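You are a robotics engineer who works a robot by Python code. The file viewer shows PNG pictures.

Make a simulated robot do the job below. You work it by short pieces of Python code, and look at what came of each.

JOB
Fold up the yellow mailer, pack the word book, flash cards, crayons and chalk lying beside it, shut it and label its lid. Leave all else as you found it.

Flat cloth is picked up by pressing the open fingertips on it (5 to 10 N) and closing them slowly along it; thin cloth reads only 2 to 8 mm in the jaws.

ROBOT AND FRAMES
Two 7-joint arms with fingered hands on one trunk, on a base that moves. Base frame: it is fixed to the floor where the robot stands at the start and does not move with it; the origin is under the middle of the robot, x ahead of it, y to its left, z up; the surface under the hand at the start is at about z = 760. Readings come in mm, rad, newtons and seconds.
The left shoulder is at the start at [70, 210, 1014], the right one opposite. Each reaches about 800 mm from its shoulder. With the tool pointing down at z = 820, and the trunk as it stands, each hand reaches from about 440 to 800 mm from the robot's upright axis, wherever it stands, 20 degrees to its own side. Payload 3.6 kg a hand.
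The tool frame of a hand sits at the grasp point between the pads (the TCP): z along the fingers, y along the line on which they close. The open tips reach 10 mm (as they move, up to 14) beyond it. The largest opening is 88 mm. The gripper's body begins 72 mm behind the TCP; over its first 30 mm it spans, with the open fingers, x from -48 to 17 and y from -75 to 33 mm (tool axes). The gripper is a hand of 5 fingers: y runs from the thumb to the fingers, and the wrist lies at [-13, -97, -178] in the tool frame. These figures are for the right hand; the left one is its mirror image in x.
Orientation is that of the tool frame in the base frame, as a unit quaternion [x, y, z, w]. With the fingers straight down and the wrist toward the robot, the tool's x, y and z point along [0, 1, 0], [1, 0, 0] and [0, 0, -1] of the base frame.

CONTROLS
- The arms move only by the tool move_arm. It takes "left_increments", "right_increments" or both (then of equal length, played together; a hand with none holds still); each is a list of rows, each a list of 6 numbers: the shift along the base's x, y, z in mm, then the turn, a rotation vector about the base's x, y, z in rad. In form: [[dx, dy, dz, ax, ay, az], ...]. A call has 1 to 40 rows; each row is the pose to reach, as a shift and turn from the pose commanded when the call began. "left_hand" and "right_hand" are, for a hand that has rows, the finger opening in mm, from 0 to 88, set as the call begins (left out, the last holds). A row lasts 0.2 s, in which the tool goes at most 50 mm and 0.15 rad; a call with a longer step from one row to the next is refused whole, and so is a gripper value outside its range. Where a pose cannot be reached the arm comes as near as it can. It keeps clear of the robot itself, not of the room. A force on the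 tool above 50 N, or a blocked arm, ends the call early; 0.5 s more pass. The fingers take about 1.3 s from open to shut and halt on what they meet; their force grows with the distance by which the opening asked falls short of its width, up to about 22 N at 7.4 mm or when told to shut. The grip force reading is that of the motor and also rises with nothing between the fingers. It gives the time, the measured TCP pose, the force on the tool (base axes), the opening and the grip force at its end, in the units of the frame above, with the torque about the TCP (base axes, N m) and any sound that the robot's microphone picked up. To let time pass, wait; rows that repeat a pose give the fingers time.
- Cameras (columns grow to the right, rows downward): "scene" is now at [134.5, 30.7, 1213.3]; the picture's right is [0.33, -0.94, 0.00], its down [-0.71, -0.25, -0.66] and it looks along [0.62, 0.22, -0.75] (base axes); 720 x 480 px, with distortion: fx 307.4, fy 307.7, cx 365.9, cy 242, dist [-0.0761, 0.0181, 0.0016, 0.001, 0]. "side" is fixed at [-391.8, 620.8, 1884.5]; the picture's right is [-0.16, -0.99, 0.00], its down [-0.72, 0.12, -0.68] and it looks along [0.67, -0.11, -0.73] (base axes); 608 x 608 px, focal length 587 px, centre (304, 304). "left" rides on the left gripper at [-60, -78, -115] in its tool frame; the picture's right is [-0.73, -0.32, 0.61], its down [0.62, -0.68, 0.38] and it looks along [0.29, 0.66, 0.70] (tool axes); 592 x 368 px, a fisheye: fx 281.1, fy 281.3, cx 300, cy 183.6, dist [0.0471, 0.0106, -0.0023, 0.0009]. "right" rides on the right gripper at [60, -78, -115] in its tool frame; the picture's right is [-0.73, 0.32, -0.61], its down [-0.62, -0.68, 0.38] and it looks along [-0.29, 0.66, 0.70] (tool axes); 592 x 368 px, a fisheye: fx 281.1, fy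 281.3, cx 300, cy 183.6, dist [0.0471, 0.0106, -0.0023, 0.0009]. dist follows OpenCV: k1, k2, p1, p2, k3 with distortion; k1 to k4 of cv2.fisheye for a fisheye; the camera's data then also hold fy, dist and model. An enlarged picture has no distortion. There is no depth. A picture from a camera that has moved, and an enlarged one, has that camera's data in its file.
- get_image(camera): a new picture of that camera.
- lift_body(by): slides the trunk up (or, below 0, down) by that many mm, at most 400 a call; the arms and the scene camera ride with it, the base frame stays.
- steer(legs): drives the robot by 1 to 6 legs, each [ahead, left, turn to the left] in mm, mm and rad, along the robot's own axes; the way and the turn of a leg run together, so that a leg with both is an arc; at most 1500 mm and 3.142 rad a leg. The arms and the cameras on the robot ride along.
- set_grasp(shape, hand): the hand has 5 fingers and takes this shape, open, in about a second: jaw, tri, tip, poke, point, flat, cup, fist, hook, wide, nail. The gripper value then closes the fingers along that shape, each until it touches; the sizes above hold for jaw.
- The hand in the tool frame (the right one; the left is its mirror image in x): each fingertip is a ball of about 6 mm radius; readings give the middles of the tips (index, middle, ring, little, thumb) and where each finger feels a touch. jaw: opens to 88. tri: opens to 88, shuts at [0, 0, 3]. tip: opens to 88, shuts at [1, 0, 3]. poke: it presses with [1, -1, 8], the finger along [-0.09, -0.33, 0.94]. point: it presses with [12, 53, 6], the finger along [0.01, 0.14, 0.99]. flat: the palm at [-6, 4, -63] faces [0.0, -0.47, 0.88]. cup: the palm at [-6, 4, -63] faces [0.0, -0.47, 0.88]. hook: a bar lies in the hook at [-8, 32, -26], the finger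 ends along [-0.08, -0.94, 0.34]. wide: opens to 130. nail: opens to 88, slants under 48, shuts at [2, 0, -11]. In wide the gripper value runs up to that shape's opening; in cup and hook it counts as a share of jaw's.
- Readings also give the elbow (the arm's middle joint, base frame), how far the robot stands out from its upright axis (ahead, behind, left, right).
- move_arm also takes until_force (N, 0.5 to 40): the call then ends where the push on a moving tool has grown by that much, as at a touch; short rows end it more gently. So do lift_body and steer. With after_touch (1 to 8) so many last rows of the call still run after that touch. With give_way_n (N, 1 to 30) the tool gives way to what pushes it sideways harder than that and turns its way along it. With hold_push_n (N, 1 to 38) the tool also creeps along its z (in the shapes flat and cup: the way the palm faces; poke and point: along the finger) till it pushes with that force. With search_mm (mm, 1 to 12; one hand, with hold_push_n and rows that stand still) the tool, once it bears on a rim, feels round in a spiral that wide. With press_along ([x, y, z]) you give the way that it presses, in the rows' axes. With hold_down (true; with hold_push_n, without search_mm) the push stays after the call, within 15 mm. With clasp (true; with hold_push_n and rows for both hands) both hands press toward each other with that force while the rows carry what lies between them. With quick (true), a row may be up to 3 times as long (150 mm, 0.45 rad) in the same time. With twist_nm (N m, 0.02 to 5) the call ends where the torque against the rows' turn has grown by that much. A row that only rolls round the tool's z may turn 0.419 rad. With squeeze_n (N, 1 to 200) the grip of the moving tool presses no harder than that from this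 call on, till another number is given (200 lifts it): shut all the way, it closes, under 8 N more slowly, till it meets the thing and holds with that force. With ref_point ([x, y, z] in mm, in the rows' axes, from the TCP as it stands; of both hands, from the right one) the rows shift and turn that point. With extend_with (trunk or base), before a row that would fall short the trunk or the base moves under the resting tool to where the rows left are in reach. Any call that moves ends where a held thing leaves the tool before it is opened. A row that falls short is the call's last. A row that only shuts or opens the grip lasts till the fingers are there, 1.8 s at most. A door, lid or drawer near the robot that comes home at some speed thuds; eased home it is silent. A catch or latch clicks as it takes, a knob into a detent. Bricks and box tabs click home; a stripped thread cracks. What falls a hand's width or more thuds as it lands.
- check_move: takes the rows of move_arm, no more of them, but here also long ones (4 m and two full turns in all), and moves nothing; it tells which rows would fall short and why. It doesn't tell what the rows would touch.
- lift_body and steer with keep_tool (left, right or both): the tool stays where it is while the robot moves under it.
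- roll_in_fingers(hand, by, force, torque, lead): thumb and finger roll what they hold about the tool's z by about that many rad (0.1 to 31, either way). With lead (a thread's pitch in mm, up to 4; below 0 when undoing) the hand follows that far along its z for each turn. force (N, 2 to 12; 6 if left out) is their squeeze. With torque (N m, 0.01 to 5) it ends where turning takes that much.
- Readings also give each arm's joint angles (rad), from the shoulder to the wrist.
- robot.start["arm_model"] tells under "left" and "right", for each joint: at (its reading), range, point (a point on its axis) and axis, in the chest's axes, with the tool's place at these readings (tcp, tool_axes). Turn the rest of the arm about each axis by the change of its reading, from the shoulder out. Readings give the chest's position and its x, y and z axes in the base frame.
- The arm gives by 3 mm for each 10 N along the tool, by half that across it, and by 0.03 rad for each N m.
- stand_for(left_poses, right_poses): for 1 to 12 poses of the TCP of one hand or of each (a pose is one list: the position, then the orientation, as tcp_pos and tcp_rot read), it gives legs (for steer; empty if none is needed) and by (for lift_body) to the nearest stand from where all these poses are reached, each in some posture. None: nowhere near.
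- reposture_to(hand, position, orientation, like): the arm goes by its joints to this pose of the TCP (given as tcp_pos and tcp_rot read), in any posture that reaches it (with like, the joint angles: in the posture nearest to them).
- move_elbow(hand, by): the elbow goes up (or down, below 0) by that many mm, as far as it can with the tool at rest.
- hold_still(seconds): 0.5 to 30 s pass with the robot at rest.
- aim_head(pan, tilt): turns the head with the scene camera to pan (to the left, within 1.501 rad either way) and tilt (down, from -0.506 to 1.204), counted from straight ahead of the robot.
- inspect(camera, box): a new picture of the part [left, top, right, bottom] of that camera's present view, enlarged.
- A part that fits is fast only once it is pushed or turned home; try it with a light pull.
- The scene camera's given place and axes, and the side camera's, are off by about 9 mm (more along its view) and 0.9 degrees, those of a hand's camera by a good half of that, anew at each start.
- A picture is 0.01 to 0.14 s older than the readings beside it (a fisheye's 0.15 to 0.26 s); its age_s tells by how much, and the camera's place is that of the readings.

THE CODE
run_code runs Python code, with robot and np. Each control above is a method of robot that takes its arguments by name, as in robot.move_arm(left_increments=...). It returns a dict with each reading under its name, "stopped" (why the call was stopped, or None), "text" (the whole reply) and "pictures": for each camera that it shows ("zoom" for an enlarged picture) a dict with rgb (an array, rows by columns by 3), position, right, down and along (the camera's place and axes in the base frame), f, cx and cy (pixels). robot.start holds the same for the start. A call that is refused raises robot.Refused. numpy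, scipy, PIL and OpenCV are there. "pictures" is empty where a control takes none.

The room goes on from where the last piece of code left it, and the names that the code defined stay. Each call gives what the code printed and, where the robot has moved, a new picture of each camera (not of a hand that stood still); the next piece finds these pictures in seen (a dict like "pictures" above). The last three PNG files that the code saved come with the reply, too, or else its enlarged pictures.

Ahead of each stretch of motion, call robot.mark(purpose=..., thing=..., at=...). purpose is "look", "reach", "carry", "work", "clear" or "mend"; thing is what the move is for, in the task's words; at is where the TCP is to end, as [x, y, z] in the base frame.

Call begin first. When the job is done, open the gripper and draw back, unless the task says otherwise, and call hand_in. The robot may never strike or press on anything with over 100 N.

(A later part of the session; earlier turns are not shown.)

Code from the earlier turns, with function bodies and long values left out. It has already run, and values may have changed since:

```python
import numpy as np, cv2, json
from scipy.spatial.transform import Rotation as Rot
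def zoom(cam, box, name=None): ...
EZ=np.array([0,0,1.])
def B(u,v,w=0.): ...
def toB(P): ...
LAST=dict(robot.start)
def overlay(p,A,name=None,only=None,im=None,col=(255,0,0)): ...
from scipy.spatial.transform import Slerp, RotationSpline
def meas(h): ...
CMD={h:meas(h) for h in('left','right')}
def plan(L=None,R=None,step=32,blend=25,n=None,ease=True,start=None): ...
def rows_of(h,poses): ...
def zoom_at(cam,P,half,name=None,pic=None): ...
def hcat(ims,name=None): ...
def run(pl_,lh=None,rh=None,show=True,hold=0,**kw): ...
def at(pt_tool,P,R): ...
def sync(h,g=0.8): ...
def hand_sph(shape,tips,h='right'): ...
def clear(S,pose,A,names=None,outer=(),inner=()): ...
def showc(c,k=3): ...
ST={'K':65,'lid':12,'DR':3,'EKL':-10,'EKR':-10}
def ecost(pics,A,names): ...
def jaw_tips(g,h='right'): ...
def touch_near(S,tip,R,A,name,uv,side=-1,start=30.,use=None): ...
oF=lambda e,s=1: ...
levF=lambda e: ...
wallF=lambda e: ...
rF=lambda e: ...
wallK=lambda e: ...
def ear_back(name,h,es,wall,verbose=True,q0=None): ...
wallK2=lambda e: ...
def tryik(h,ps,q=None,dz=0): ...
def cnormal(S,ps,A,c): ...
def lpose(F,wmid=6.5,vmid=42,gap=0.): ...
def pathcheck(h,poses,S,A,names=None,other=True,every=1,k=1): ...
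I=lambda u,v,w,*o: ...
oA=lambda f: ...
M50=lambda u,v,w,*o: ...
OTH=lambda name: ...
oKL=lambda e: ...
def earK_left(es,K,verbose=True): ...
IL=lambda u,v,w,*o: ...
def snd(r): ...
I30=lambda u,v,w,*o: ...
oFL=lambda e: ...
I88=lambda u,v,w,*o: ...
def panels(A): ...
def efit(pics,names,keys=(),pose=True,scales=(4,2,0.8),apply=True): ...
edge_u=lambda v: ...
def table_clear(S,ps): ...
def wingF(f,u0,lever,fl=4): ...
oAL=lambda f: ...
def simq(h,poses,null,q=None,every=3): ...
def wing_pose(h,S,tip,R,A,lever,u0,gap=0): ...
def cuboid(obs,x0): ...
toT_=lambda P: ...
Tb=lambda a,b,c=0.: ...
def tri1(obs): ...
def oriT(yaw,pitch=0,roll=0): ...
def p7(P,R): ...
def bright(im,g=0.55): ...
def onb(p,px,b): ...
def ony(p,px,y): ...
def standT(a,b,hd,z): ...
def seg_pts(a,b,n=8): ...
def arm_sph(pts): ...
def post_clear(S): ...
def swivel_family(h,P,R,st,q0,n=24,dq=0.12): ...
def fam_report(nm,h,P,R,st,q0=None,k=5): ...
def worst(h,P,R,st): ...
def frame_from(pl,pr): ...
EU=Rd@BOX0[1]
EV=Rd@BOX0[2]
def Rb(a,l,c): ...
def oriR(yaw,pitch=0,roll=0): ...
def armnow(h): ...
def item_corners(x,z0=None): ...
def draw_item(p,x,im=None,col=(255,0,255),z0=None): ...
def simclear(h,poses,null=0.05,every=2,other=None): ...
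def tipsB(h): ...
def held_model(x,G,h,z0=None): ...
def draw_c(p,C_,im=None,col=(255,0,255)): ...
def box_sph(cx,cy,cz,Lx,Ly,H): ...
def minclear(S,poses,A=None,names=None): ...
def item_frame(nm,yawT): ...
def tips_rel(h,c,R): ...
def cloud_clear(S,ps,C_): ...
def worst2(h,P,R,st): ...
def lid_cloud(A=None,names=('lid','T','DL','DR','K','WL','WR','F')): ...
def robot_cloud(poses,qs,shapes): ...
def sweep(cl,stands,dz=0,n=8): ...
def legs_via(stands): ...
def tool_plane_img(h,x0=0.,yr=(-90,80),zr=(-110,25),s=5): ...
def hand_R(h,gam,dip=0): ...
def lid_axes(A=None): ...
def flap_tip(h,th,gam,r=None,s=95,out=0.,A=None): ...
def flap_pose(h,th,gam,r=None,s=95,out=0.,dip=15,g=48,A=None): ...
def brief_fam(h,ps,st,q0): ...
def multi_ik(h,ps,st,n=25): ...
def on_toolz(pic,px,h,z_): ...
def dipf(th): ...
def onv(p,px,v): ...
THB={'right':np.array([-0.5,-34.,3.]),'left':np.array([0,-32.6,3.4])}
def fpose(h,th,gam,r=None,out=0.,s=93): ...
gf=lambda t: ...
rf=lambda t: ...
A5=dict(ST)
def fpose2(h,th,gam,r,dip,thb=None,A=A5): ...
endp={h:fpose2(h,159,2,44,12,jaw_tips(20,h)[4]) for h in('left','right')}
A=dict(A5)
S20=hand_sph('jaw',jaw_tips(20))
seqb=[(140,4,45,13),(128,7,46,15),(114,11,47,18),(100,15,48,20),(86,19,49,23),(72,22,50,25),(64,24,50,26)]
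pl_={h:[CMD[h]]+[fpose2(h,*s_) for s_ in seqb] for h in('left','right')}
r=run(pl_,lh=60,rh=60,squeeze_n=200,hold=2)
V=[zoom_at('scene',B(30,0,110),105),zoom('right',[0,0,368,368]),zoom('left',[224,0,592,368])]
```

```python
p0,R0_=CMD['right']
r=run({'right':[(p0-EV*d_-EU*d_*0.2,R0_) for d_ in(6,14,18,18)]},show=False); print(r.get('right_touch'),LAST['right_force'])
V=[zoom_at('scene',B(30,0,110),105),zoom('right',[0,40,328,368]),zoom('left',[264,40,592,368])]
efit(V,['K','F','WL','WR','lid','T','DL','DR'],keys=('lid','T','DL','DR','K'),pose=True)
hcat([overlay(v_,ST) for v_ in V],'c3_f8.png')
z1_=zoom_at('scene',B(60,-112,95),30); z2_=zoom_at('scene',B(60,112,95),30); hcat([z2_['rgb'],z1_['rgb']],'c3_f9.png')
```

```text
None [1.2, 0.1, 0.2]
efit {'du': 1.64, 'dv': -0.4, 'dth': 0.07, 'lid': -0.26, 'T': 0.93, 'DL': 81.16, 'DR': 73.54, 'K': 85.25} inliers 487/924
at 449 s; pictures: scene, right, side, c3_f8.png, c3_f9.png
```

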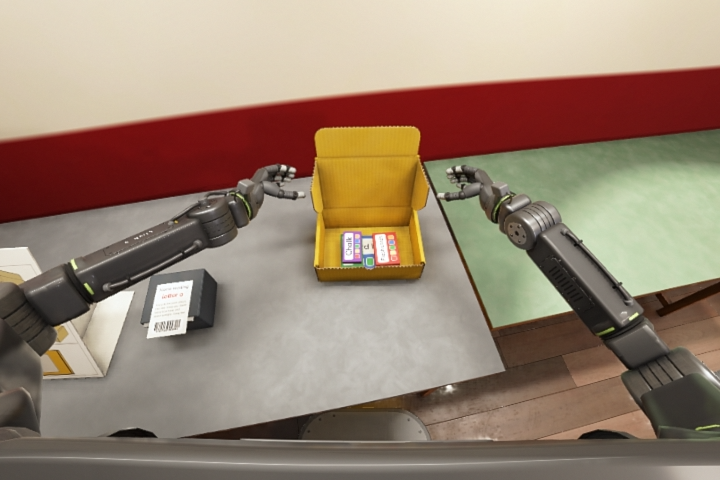

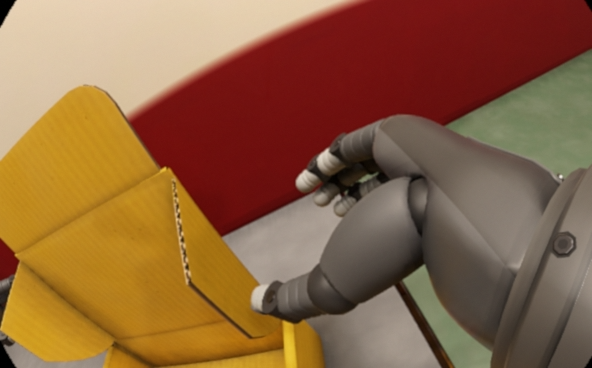

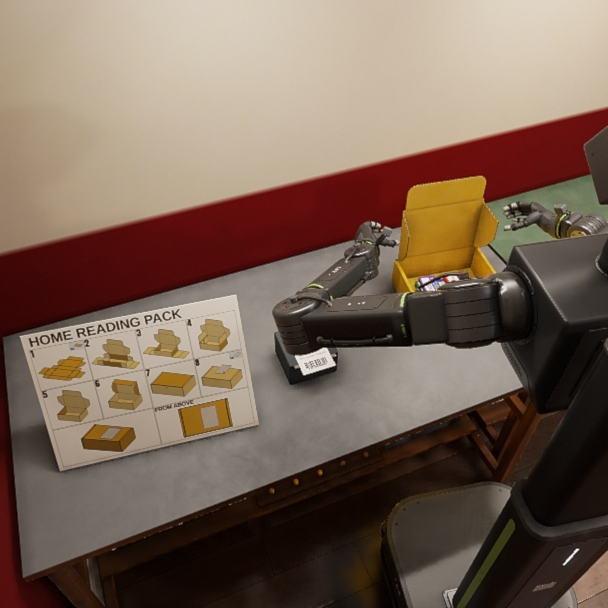

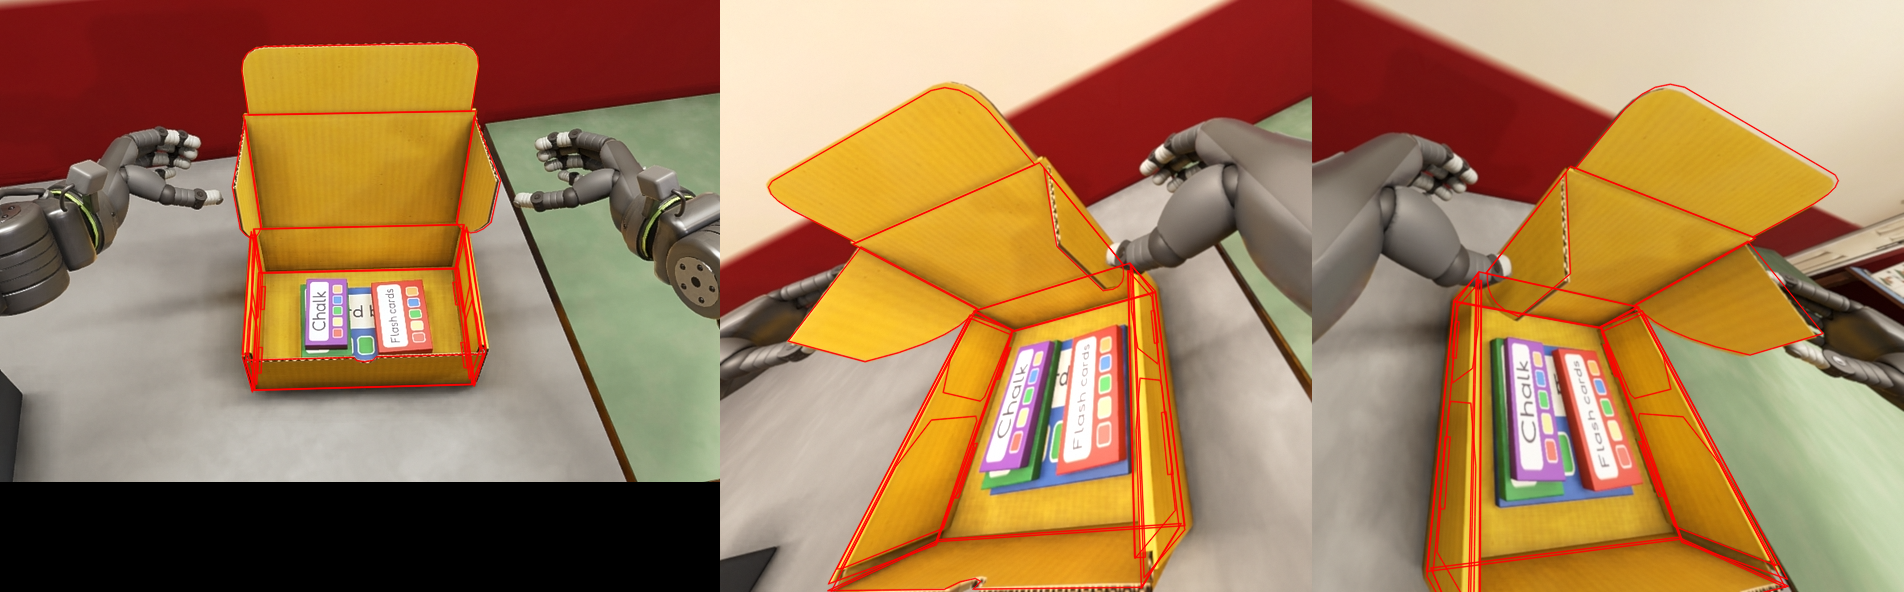

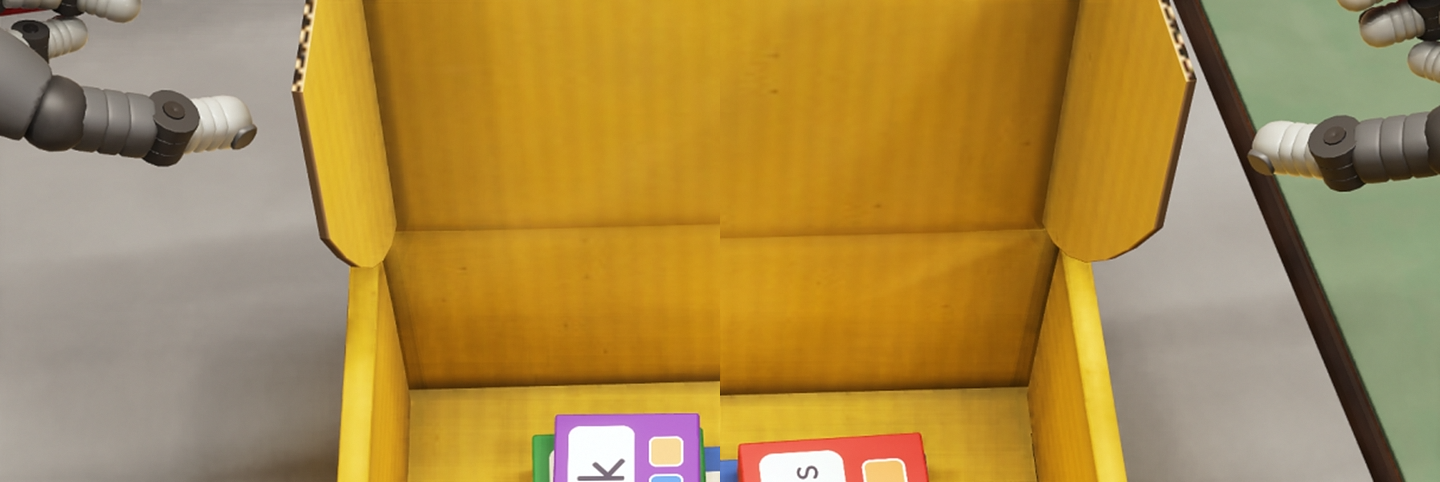

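```python
def Rt(p,lat):
    p=np.radians(p); l=np.radians(lat); y=np.cos(p)*EU+np.sin(p)*EZ; z_=(np.sin(p)*EU-np.cos(p)*EZ)*np.cos(l)-EV*np.sin(l); return np.c_[np.cross(y,z_),y,z_]
def tuck_tip(phi,th,r=None,p=60,v=-28,up=0.,back=0.):
    hinge=lid_axes()[0][[0,2]]; f=np.radians(phi); ps_=np.radians(phi+th); pp_=np.radians(p)
    Q=hinge+149.5*np.array([-np.sin(f),np.cos(f)]); d=np.array([-np.sin(ps_),np.cos(ps_)]); n_=np.array([np.cos(ps_),np.sin(ps_)])
    P=Q+69.5*d+0.85*n_+8.5*np.array([np.cos(pp_),np.sin(pp_)])+12.5*np.array([np.sin(pp_),-np.cos(pp_)]) if r is None else Q+r*d+8.4*n_
    return B(P[0]+back,v,P[1]+up)
GT=68; THT=jaw_tips(GT,'left')[4]; SLT=hand_sph('jaw',jaw_tips(GT,'left'),'left'); LAT=22
def tpose(phi,th,r=None,p=60,**k): return at(THT,tuck_tip(phi,th,r,p,**k),Rt(p,LAT))
def Aof(phi,th,**k):
    A=dict(ST); A.update(lid=phi+90-ST['K'],T=th,**k); return A
phi0=ST['K']+ST['lid']-90; print(phi0)
TSEQ=[(phi0,1,None,60),(-3,12,None,60),(-1,25,None,60),(1,38,None,60),(3,50,None,60),(5,62,56.5,59),(7,75,55,56),(9,87,53.5,52),(11,97,52,48),(15,101,51,45),(25,101,50,40),(35,101,49,35),(45,101,48,29),(55,101,47,23),(62,101,46,19),(69,101,45,17)]
for t in TSEQ:
    ps=tpose(*t); A=Aof(t[0],t[1],DL=88,DR=88)
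    print(t,'thumb',toB(tuck_tip(*t)),showc(clear(SLT[:28],ps,A),1),'|',showc(clear(SLT[28:33],ps,A),2),'|',showc(clear(SLT[33:],ps,A),1))
sync('left',0.8); p0,R0_=CMD['left']
PRET=tpose(phi0,1,up=14,back=4)
wL=[(p0+EV*22+EZ*35,R0_),(B(105,150,300),Slerp([0,1],Rot.from_matrix([R0_,PRET[1]]))(0.65).as_matrix()),(PRET[0]+EZ*22+EV*45,PRET[1]),PRET]
plL=plan(L=wL,step=36,blend=22)['left']; print(len(plL)); minclear(SLT,plL)
fullL=plL+[tpose(*t) for t in TSEQ]
for nl in (0.0,0.05,0.3): simq('left',fullL,nl)
simclear('left',fullL,every=3)
print(robot.check_move(left_increments=rows_of('left',fullL[-40:]))['text'][:300])
```

```text
-5.011844323572404
(-5.011844323572404, 1, None, 60) thumb [116.6 -28.  294.1] T-little0 69 @(370,28) | T-index1 2 @(370,-24); lid-index0 66 @(301,-28) | T-index0 27 @(370,-8)
(-3, 12, None, 60) thumb [ 95.6 -28.  293.9] T-little0 69 @(370,28) | T-index1 2 @(370,-24); lid-index0 63 @(301,-28) | T-index0 27 @(370,-8)
(-1, 25, None, 60) thumb [ 72.9 -28.  289.2] T-little0 70 @(370,28) | T-index1 2 @(370,-24); lid-index0 59 @(301,-28) | T-index0 27 @(370,-8)
(1, 38, None, 60) thumb [ 52.1 -28.  279.9] T-little0 70 @(370,28) | T-index1 2 @(370,-24); lid-index0 55 @(301,-28) | T-index0 27 @(370,-8)
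(3, 50, None, 60) thumb [ 35.  -28.  267.7] T-little0 70 @(370,28) | T-index1 2 @(369,-24); lid-index0 52 @(301,-28) | T-index0 28 @(370,-8)
(5, 62, 56.5, 59) thumb [ 21.  -28.  253.5] T-little0 71 @(370,28) | T-index0 1 @(358,-28); lid-index0 50 @(301,-28) | T-index0 29 @(370,-8)
(7, 75, 55, 56) thumb [ 11.2 -28.  239.1] T-ring6 71 @(314,-6) | T-index0 1 @(356,-28); lid-index0 48 @(301,-28) | T-index0 32 @(370,-8)
(9, 87, 53.5, 52) thumb [  5.2 -28.  225.2] T-ring6 55 @(301,-6) | T-index0 1 @(354,-28); lid-index0 47 @(301,-28) | T-index0 37 @(370,-8)
(11, 97, 52, 48) thumb [  2.1 -28.  213.4] T-ring6 41 @(301,-6) | T-index0 1 @(353,-28); lid-index0 45 @(301,-28) | T-index0 42 @(370,-8)
(15, 101, 51, 45) thumb [ -5.5 -28.  204.3] T-ring6 33 @(301,-6) | T-index0 1 @(352,-28); lid-index0 44 @(300,-28) | T-index0 45 @(365,-8)
(25, 101, 50, 40) thumb [-25.9 -28.  187.6] lid-ring6 25 @(301,-6) | T-index0 1 @(351,-28); lid-index0 43 @(300,-28) | T-middle6 44 @(301,26)
(35, 101, 49, 35) thumb [-43.1 -28.  167.8] lid-little6 23 @(301,11) | T-index0 1 @(349,-28); lid-index0 42 @(301,-28) | T-middle6 32 @(301,26)
(45, 101, 48, 29) thumb [-56.8 -28.  145.4] lid-ring6 20 @(272,-6) | T-index0 1 @(348,-28); lid-index2 38 @(301,-20) | lid-middle6 20 @(301,26)
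(55, 101, 47, 23) thumb [-66.5 -28.  121. ] lid-ring6 10 @(252,-6) | T-index0 1 @(347,-28); lid-index3 31 @(301,-16) | lid-middle6 14 @(301,26)
(62, 101, 46, 19) thumb [-70.8 -28.  103.4] lid-ring6 1 @(241,-6) | T-index0 1 @(346,-28); F-index0 23 @(-152,-28) | lid-ring0 11 @(301,28)
(69, 101, 45, 17) thumb [-72.9 -28.   85.5] lid-middle6 -6 @(235,-20) | T-index0 1 @(345,-28); F-index0 6 @(-152,-28) | lid-ring0 11 @(298,28)
16
0:DL 21 | 1:DL 32 | 2:DL 35 | 3:DL 36 | 4:DL 38 | 5:DL 42 | 6:T 46 | 7:T 40 | 8:T 30 | 9:T 8 | 10:T 1 | 11:T 15 | 12:T 29 | 13:T 28 | 14:T 20 | 15:T 15
null 0.0 min|q6| 0.32 q4max 1.98 q5 -0.7..0.0 q7 1.8..2.5 end [0.8, 0.5, -1.5, 1.9, -0.1, -1.1, 1.8]
null 0.05 min|q6| 0.32 q4max 1.98 q5 -0.8..0.3 q7 1.1..2.3 end [0.3, 0.2, -0.9, 1.9, -0.2, -1.0, 1.1]
null 0.3 min|q6| 0.36 q4max 1.98 q5 -0.8..0.5 q7 1.0..1.9 end [0.2, 0.2, -0.8, 1.9, -0.2, -1.0, 1.0]
0 [427.0, 193.0, 185.0] e0 m0.71 [0.7, 0.9, -1.1, 1.7, 0.1, -0.3, 2.3] elbow [106.0, 545.0, 317.0] poster 107
3 [437.0, 198.0, 234.0] e0 m0.68 [0.6, 0.9, -0.9, 1.8, 0.2, -0.4, 2.0] elbow [97.0, 546.0, 308.0] poster 113
6 [449.0, 184.0, 276.0] e0 m0.63 [0.6, 0.8, -0.8, 1.9, -0.0, -0.5, 1.8] elbow [102.0, 526.0, 289.0] poster 129
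9 [459.0, 140.0, 319.0] e0 m0.64 [0.7, 0.7, -0.8, 1.9, -0.2, -0.6, 1.6] elbow [124.0, 484.0, 276.0] poster 142
12 [467.0, 47.0, 362.0] e0 m0.73 [0.8, 0.4, -0.9, 1.7, -0.5, -0.7, 1.4] elbow [159.0, 400.0, 275.0] poster 188
15 [460.0, -5.0, 345.0] e0 m0.65 [0.8, 0.2, -0.9, 1.6, -0.6, -0.7, 1.4] elbow [156.0, 352.0, 264.0] poster 231
18 [413.0, 3.0, 326.0] e0 m0.65 [0.7, 0.3, -0.9, 1.8, -0.7, -0.8, 1.4] elbow [131.0, 369.0, 239.0] poster 222
21 [363.0, 11.0, 290.0] e0 m0.60 [0.5, 0.3, -0.9, 1.9, -0.8, -0.8, 1.4] elbow [91.0, 383.0, 209.0] poster 222
24 [350.0, 13.0, 246.0] e0 m0.55 [0.4, 0.3, -0.9, 1.9, -0.6, -0.9, 1.3] elbow [80.0, 384.0, 202.0] poster 226
27 [312.0, 20.0, 194.0] e0 m0.44 [0.3, 0.3, -0.9, 2.0, -0.4, -1.0, 1.2] elbow [52.0, 386.0, 187.0] poster 235
30 [290.0, 24.0, 120.0] e0 m0.39 [0.3, 0.3, -0.9, 1.9, -0.2, -1.0, 1.1] elbow [33.0, 381.0, 179.0] poster 247
31 [288.0, 24.0, 100.0] e0 m0.42 [0.3, 0.2, -0.9, 1.9, -0.2, -1.0, 1.1] elbow [29.0, 380.0, 177.0] poster 250
every row is in reach
left fingertips at the last pose, as now bent (base frame): [[635.0, 50.0, 872.0], [635.0, 63.0, 867.0], [635.0, 77.0, 864.0], [634.0, 93.0, 870.0], [565.0, 49.0, 849.0]]
at 449 s; pictures: scene, side
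```

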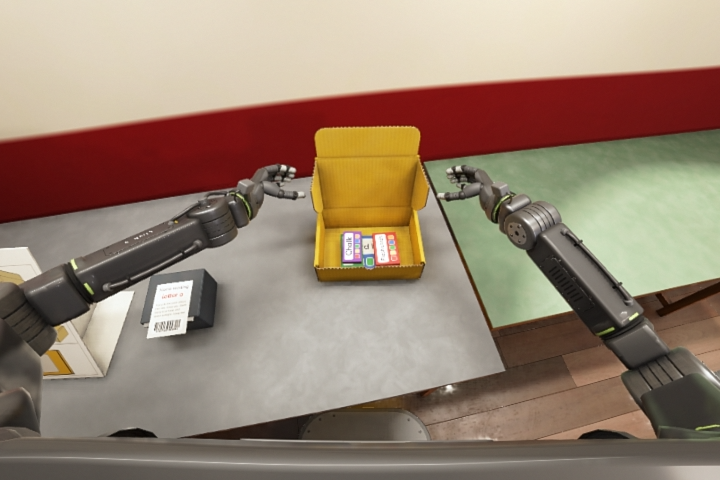

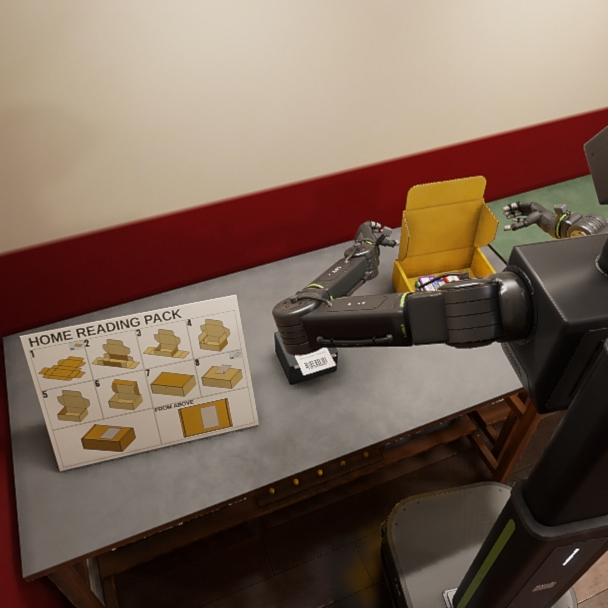

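```python
wL=[(p0+EV*25+EZ*45,R0_),(B(108,165,335),Slerp([0,1],Rot.from_matrix([R0_,PRET[1]]))(0.7).as_matrix()),(PRET[0]+EZ*20+EV*50,PRET[1]),PRET]
plL=plan(L=wL,step=36,blend=22)['left']; minclear(SLT,plL)
robot.mark(purpose='reach',thing="mailer's tuck flap",at=[float(x) for x in PRET[0]])
r=run({'left':plL},lh=GT,hold=1); armnow('left'); print(LAST['left_fingertips'][4],toB(tipsB('left')[4]),toB(tuck_tip(phi0,1,up=14,back=4)))
V=[zoom_at('scene',B(30,0,150),125),zoom('right',[0,40,328,368]),zoom('left',[150,100,418,368])]
hcat([overlay(v_,ST) for v_ in V],'c3_t1.png')
```

```text
0:DL 21 | 1:DL 32 | 2:DL 43 | 3:DL 47 | 4:DL 53 | 5:DL 61 | 6:T 58 | 7:T 56 | 8:T 56 | 9:T 48 | 10:T 27 | 11:T 18 | 12:T 24 | 13:T 30 | 14:T 25 | 15:T 19 | 16:T 15
t=453.5 stop=None
 left B[142.6 -27.  342.9] F[-0.6  0.9 -0.3] gap 65.6 gf 0.0 q[1.18, 0.4, -1.42, 1.6, -0.55, -0.91, 1.88]
 right B[  61.9 -169.3  173.2] F[ 0.3  1.2 -0.7] gap 59.2 gf 0.1 q[0.32, 0.72, -0.52, 1.72, 0.72, -0.42, 1.35]
   left off target [ 3.1  0.4 -0.7] rot 0.005
left tcp [463.5  -5.2 344.6] elbow [207.  384.1 355.9] poster 203 chest z 1221.7
[-0.1, -39.8, 2.0] [124.1 -27.8 307.6] [120.6 -28.  308.1]
at 453 s; pictures: scene, left, side, c3_t1.png
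```

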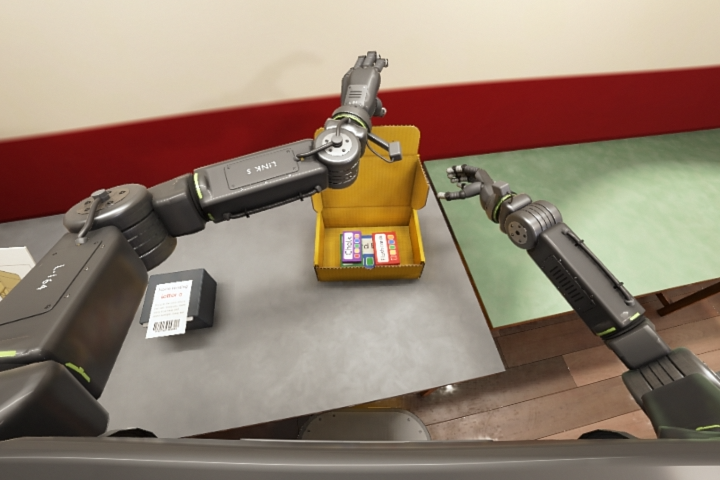

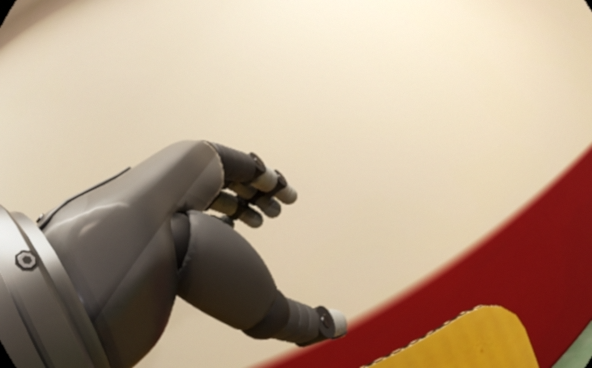

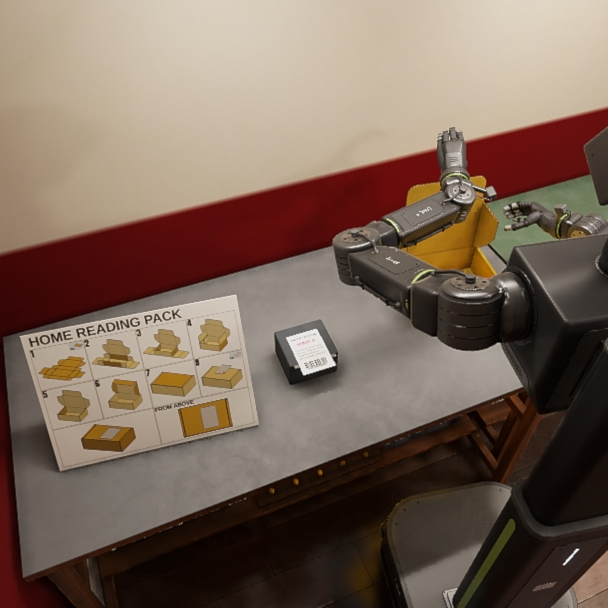

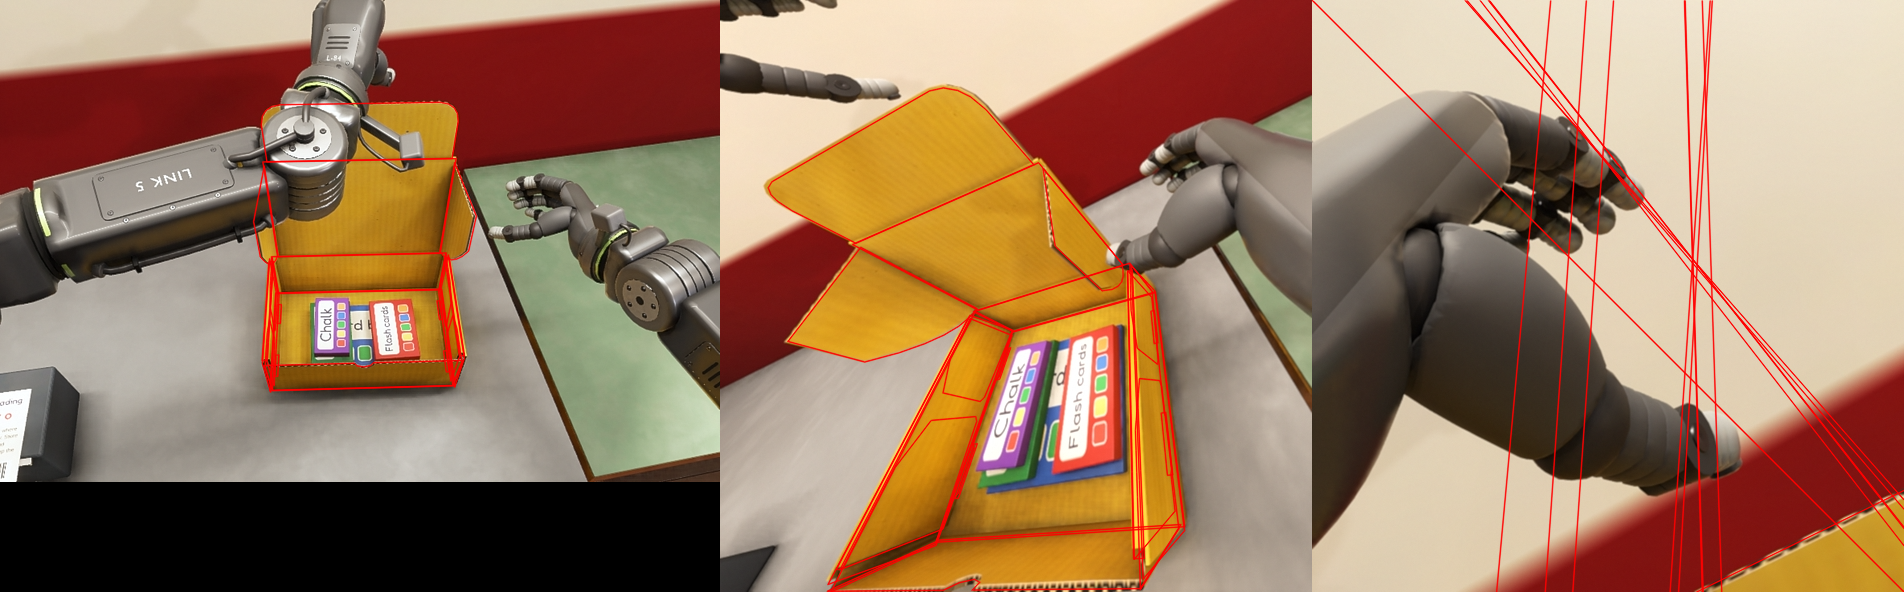

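```python
THT=np.array([-0.1,-41.,2.3]); CMD['left']=(meas('left')[0],CMD['left'][1]); CMD['right']=(meas('right')[0],CMD['right'][1])
RRg=CMD['right'][1]; THR=np.array(LAST['right_fingertips'][4])
def rpose(phi,th,s=86,r=44): return at(THR,flap_tip('right',th,24,r,s,0,Aof(phi,0)),RRg)
Ls=[tpose(phi0,1,up=7,back=2),tpose(-3.8,2,up=2),tpose(-2,6),tpose(-1,14),tpose(0,25),tpose(1,37),tpose(3,49),tpose(5,61,56.5,59),tpose(7,72,55,56),tpose(8,80,54,54)]
a0=CMD['right']; a1=rpose(8,72)
Rs=[(a0[0]+(a1[0]-a0[0])*t,RRg) for t in np.r_[0,0,0,0,0.1,0.3,0.55,0.8,0.95,1]]
robot.mark(purpose='work',thing="mailer's tuck flap",at=[float(x) for x in Ls[-1][0]])
r=run({'left':Ls,'right':Rs},hold=2)
def fB(h): 
    f=np.array(LAST.get(h+'_mean force',LAST[h+'_force'])); return np.round(f@np.array([EU,EV,EZ]).T,1)
print(toB(tipsB('left')[4]),LAST['left_fingertips'][4],fB('left'),fB('right'))
V=[zoom_at('scene',B(30,0,130),115),zoom('right',[0,40,328,368]),zoom('left',[224,0,592,368])]
ST.update(Aof(8,80)); efit(V,['K','F','WL','WR','lid','T','DL','DR'],keys=('lid','T','DL','DR'),pose=False)
hcat([overlay(v_,ST) for v_ in V],'c3_t2.png')
```

```text
t=456.4 stop=None
 left B[ 28.5 -27.  269.9] F[ 1.1 -1.8  2.1] gap 83.1 gf 0.0 q[0.98, 0.48, -1.5, 1.95, -0.63, -1.18, 1.82]
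 right B[  64.1 -145.   153.7] F[-0.   0.9  0. ] gap 59.2 gf 0.1 q[0.31, 0.63, -0.52, 1.68, 0.64, -0.42, 1.34]
 {'left_mean force': [0.99, -0.37, 4.35], 'left_touch': [None, None, None, None, [1.2, -56.0, -18.0]], 'right_mean force': [0.05, 0.19, 0.32]}
   left off target [-2.1 -0.   2.4] rot 0.003
   right off target [-0.1  1.1 -0.2] rot 0.007
[  2.6 -26.  233.8] [1.1, -44.4, -0.2] [ 1.  -0.4  4.4] [0.1 0.2 0.3]
efit {'lid': 32.67, 'T': 24.35, 'DL': 80.71, 'DR': 82.2} inliers 305/924
at 457 s; pictures: scene, right, left, side, c3_t2.png
```

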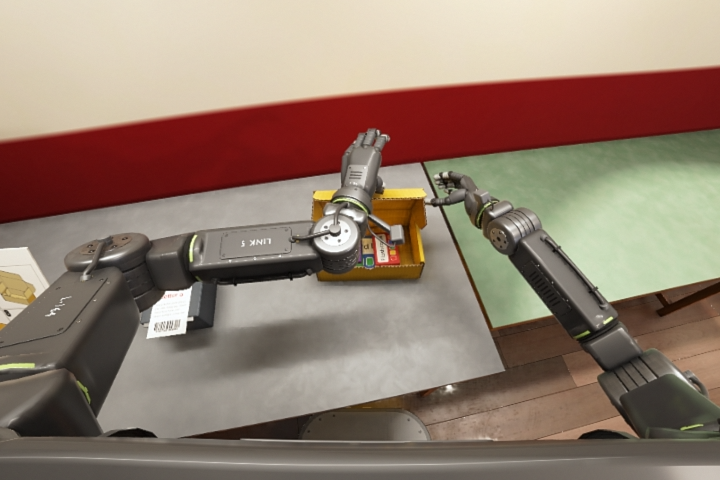

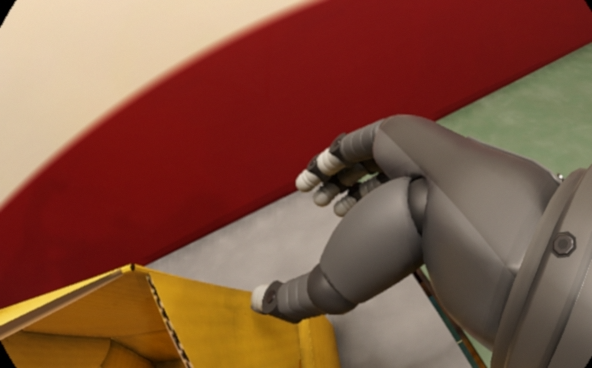

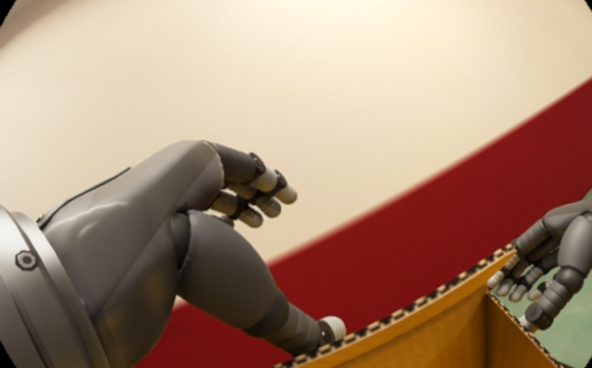

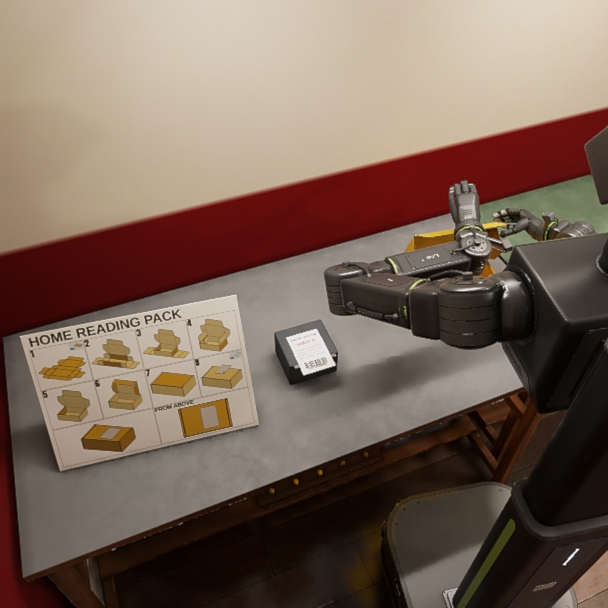

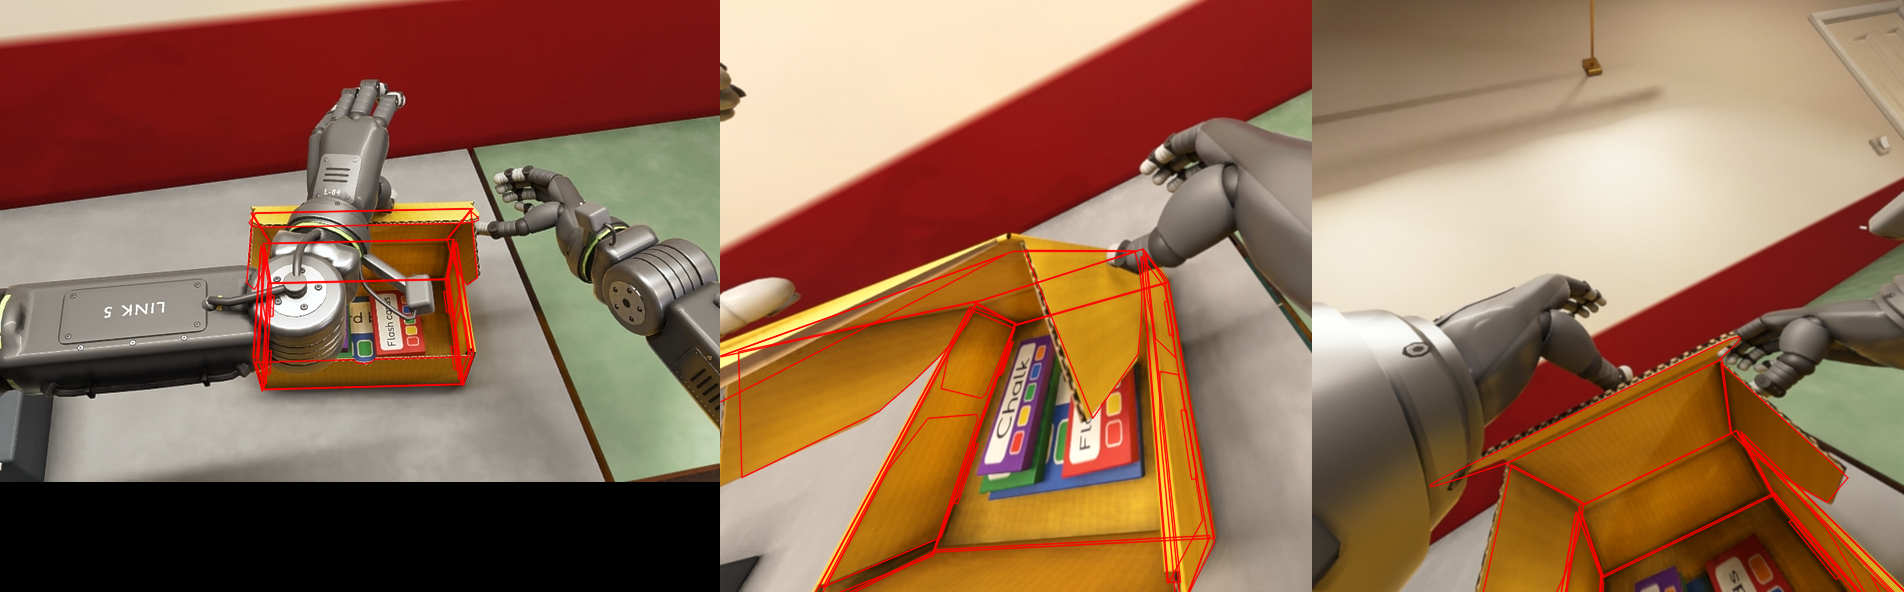

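```python
zr_=zoom('right',[0,230,200,368]); zl_=zoom('left',[330,200,592,368]); zs3=zoom_at('side',B(0,0,170),60)
hcat([zr_['rgb'],zl_['rgb'],zs3['rgb']],'c3_t3.png')
p,Rm=meas('left'); print('touch',toB(p+Rm@np.array(LAST['left_touch'][4])))
```

```text
touch [-17.6 -19.2 234.2]
at 459 s; pictures: c3_t3.png
```

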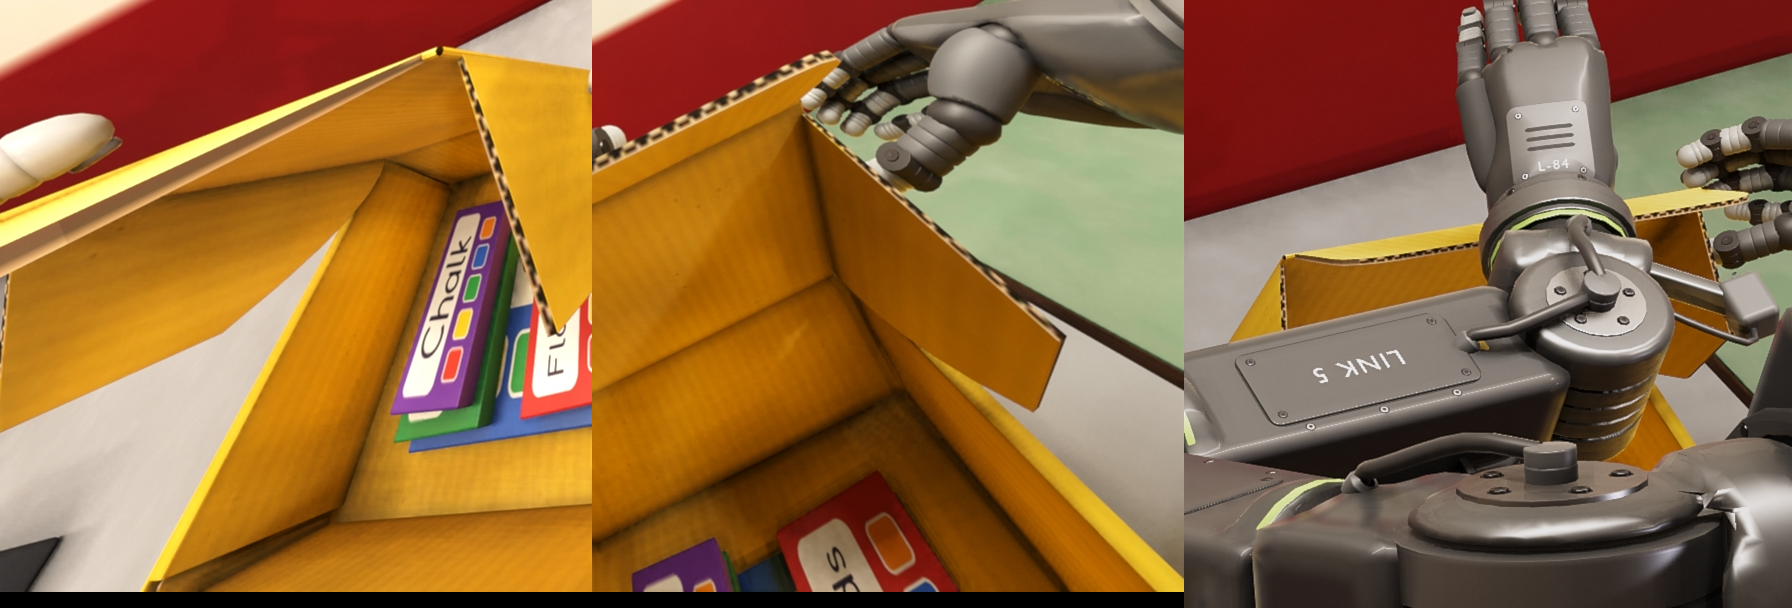

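```python
hinge=lid_axes()[0]
for nm,o_ in (('lid corner R',[(zr_,(437,57)),(zl_,(211,112))]),('flap tip R',[(zr_,(555,329)),(zl_,(469,337))]),('hinge R',[(zl_,(243,276)),(V[1],(423,252))]),('flap low R',[(zl_,(442,409)),(V[1],(418,358))])):
    P=toB(tri1(o_)); d=P-hinge; print(nm,P,'radius %.1f angle %.1f'%(np.hypot(d[0],d[2]),np.degrees(np.arctan2(-d[0],d[2]))))
best=[]
for ph in np.arange(4,34,2.):
    for t in np.arange(20,90,4.):
        best.append((ecost(V+[zr_,zl_,zs3],Aof(ph,t),['lid','T']),ph,t))
print(sorted(best)[:6])
print(LAST['left_fingertips'])
```

```text
lid corner R [  15.6 -104.4  207.5] radius 148.8 angle 26.8
flap tip R [ -30.3 -114.8  154.3] radius 138.2 angle 54.8
hinge R [  90.7 -108.5   56.8] radius 19.7 angle -155.9
flap low R [  -6.3 -115.2  101.8] radius 93.0 angle 73.1
[(np.float64(1.6873686771066294), np.float64(26.0), np.float64(28.0)), (np.float64(1.8813302039708022), np.float64(22.0), np.float64(40.0)), (np.float64(1.899653014968876), np.float64(24.0), np.float64(36.0)), (np.float64(1.9133161589958994), np.float64(24.0), np.float64(32.0)), (np.float64(2.0279729298873215), np.float64(20.0), np.float64(44.0)), (np.float64(2.029113883778024), np.float64(28.0), np.float64(20.0))]
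[[-4.8, 39.9, 2.8], [8.6, 39.3, 3.7], [21.6, 40.1, -0.2], [36.1, 41.4, -11.9], [1.1, -44.4, -0.2]]
at 459 s; pictures: none, as the robot has not moved
```

```python
ST.update(Aof(26.3,29,DL=82,DR=82))
LAT=30
THT=jaw_tips(62,'left')[4]; SLT=hand_sph('jaw',jaw_tips(62,'left'),'left')
def Rt(p,lat):
    p=np.radians(p); l=np.radians(lat); y=np.cos(p)*EU+np.sin(p)*EZ; z_=(np.sin(p)*EU-np.cos(p)*EZ)*np.cos(l)-EV*np.sin(l); return np.c_[np.cross(y,z_),y,z_]
p0,R0_=CMD['left']
HOV=tpose(14,10,None,95,up=6)
mid=at(THT,B(8,-27,268),Rt(70,25))
plL=plan(L=[mid,HOV],step=30,blend=12)['left']; print(len(plL),toB(tuck_tip(14,10,None,95,up=6)))
for t_ in (29,15,5): minclear(SLT,plL,Aof(26.3,t_),['T'])
TS2=[(14,10,None,95),(13,25,None,95),(12,40,None,95),(12,55,None,95),(12,70,None,95),(12,83,57,95),(13,93,56,88),(16,101,55,78),(25,101,53,62),(35,101,51,48),(45,101,49,36),(55,101,47,26),(62,101,46,21)]
fullL=plL+[tpose(*t) for t in TS2]
for t in TS2:
    ps=tpose(*t); A=Aof(t[0],t[1]); print(t,'thumb',toB(tuck_tip(*t)),showc(clear(SLT[:28],ps,A),1),'|',showc(clear(SLT[28:33],ps,A),1),'|',showc(clear(SLT[33:],ps,A),1))
for nl in (0.0,0.05): simq('left',fullL,nl)
simclear('left',fullL,every=3)
# backstop
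S88=hand_sph('jaw',jaw_tips(88)); RB_=hand_R('right',-20,35); FT=np.array([-2,49.5,2.5])
BACK=at(FT,B(90.5,-98,52),RB_)
pR,RR_=CMD['right']
wR=[(pR-EV*35-EZ*15,RR_),(BACK[0]+EU*10-EV*45+EZ*20,RB_),(BACK[0]+EU*6,RB_),BACK]
plR=plan(R=wR,step=30,blend=12)['right']; print(len(plR)); minclear(S88,plR); print(showc(clear(S88,BACK,Aof(0,0)),4)); simq('right',plR,0.03)
print(robot.check_move(left_increments=rows_of('left',fullL[-40:]))['text'][:200]); print(robot.check_move(right_increments=rows_of('right',plR))['text'][:200])
```

```text
9 [ 30.8 -28.  299.2]
0:T 11 | 1:T 16 | 2:T 21 | 3:T 26 | 4:T 26 | 5:T 19 | 6:T 11 | 7:T 4 | 8:T 1
0:T -5 | 1:T -1 | 2:T 6 | 3:T 11 | 4:T 15 | 5:T 18 | 6:T 16 | 7:T 9 | 8:T 5
0:T -7 | 1:T -9 | 2:T -4 | 3:T 2 | 4:T 6 | 5:T 9 | 6:T 13 | 7:T 15 | 8:T 13
(14, 10, None, 95) thumb [ 30.8 -28.  293.2] T-little0 63 @(370,34) | T-index2 1 @(370,-18) | T-index0 23 @(370,-1)
(13, 25, None, 95) thumb [ 18.7 -28.  285.3] T-little0 63 @(370,34) | T-index2 1 @(370,-18) | T-index0 23 @(370,-1)
(12, 40, None, 95) thumb [  9.1 -28.  274. ] T-little0 64 @(370,34) | T-index2 2 @(370,-18) | T-index0 23 @(370,-1)
(12, 55, None, 95) thumb [ -0.3 -28.  258.5] T-little0 64 @(370,34) | T-index2 2 @(370,-18) | T-index0 23 @(370,-1)
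(12, 70, None, 95) thumb [ -5.4 -28.  241. ] T-little0 64 @(370,34) | T-index2 2 @(370,-18) | T-index0 23 @(370,-1)
(12, 83, 57, 95) thumb [ -5.9 -28.  224.4] T-little0 63 @(370,34) | T-index1 1 @(367,-23) | T-index0 23 @(370,-1)
(13, 93, 56, 88) thumb [ -7.1 -28.  213. ] T-little0 67 @(370,34) | T-index0 1 @(357,-28) | T-index0 27 @(370,-1)
(16, 101, 55, 78) thumb [-11.3 -28.  201. ] T-ring6 53 @(301,-7) | T-index0 1 @(356,-28) | T-index0 32 @(370,-1)
(25, 101, 53, 62) thumb [-28.3 -28.  185.9] T-ring6 31 @(301,-7) | T-index0 1 @(354,-28) | T-index0 39 @(370,-1)
(35, 101, 51, 48) thumb [-44.5 -28.  166.4] lid-ring6 17 @(301,-7) | T-index0 1 @(351,-28) | T-middle6 34 @(301,31)
(45, 101, 49, 36) thumb [-57.4 -28.  144.5] lid-ring6 16 @(279,-7) | T-index0 1 @(349,-28) | T-middle6 16 @(301,31)
(55, 101, 47, 26) thumb [-66.5 -28.  121. ] lid-ring6 6 @(256,-7) | T-index0 1 @(347,-28) | lid-middle6 7 @(301,31)
(62, 101, 46, 21) thumb [-70.8 -28.  103.4] lid-ring6 -4 @(244,-7) | T-index0 1 @(346,-28) | lid-ring0 3 @(301,35)
null 0.0 min|q6| 0.99 q4max 1.96 q5 -1.7..-0.3 q7 1.9..2.3 end [0.8, 0.5, -1.5, 1.9, -0.3, -1.0, 2.0]
null 0.05 min|q6| 0.76 q4max 1.96 q5 -1.9..-0.2 q7 1.5..2.4 end [0.4, 0.4, -1.1, 1.9, -0.2, -0.9, 1.5]
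0 [351.0, 14.0, 276.0] e0 m0.32 [0.9, 0.5, -1.4, 1.9, -0.7, -1.1, 1.8] elbow [159.0, 415.0, 282.0] poster 176
3 [343.0, 16.0, 308.0] e0 m0.52 [0.7, 0.5, -1.2, 1.9, -1.1, -0.9, 1.8] elbow [124.0, 418.0, 245.0] poster 183
6 [347.0, 14.0, 329.0] e0 m0.57 [0.7, 0.4, -1.2, 1.8, -1.6, -0.8, 2.2] elbow [124.0, 414.0, 243.0] poster 187
9 [349.0, 14.0, 332.0] e0 m0.48 [0.7, 0.4, -1.3, 1.7, -1.8, -0.9, 2.3] elbow [136.0, 411.0, 254.0] poster 185
12 [318.0, 19.0, 297.0] e0 m0.40 [0.6, 0.5, -1.3, 1.7, -1.8, -1.0, 2.3] elbow [119.0, 418.0, 240.0] poster 185
15 [316.0, 20.0, 252.0] e0 m0.42 [0.6, 0.4, -1.3, 1.6, -1.8, -1.0, 2.3] elbow [104.0, 417.0, 226.0] poster 191
18 [303.0, 22.0, 197.0] e0 m0.57 [0.4, 0.5, -1.1, 1.9, -0.8, -0.8, 1.7] elbow [68.0, 430.0, 207.0] poster 196
21 [287.0, 24.0, 120.0] e0 m0.53 [0.4, 0.4, -1.1, 1.9, -0.2, -0.9, 1.5] elbow [74.0, 426.0, 209.0] poster 196
14
0:DR 16 | 1:DR 34 | 2:DR 40 | 3:DR 41 | 4:DR 42 | 5:DR 44 | 6:DR 45 | 7:DR 48 | 8:WR 39 | 9:K 30 | 10:K 19 | 11:K 7 | 12:K 5 | 13:K 0
K-index6 0 @(136,-95); EKR-index3 5 @(150,-116); lid-index4 5 @(152,-108); WR-thumb0 6 @(-3,-174)
null 0.03 min|q6| 0.13 q4max 1.64 q5 0.0..1.3 q7 1.1..2.3 end [1.1, 0.5, -1.9, 0.8, 0.0, 0.8, 2.3]
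every row is in reach
left fingertips at the last pose, as now bent (base frame): [[633.0, 49.0, 896.0], [635.0, 62.0, 890.0], [635.0, 75.0, 886.0], [633.0, 93.0, 890.0], [559.0, 49.0, 867.0]]
every row is in reach
right fingertips at the last pose, as now bent (base frame): [[714.0, -7.0, 820.0], [718.0, -15.0, 808.0], [723.0, -24.0, 798.0], [730.0, -39.0, 794.0], [650.0, -42.0, 816.0]]
at 461 s; pictures: scene, left, side
```

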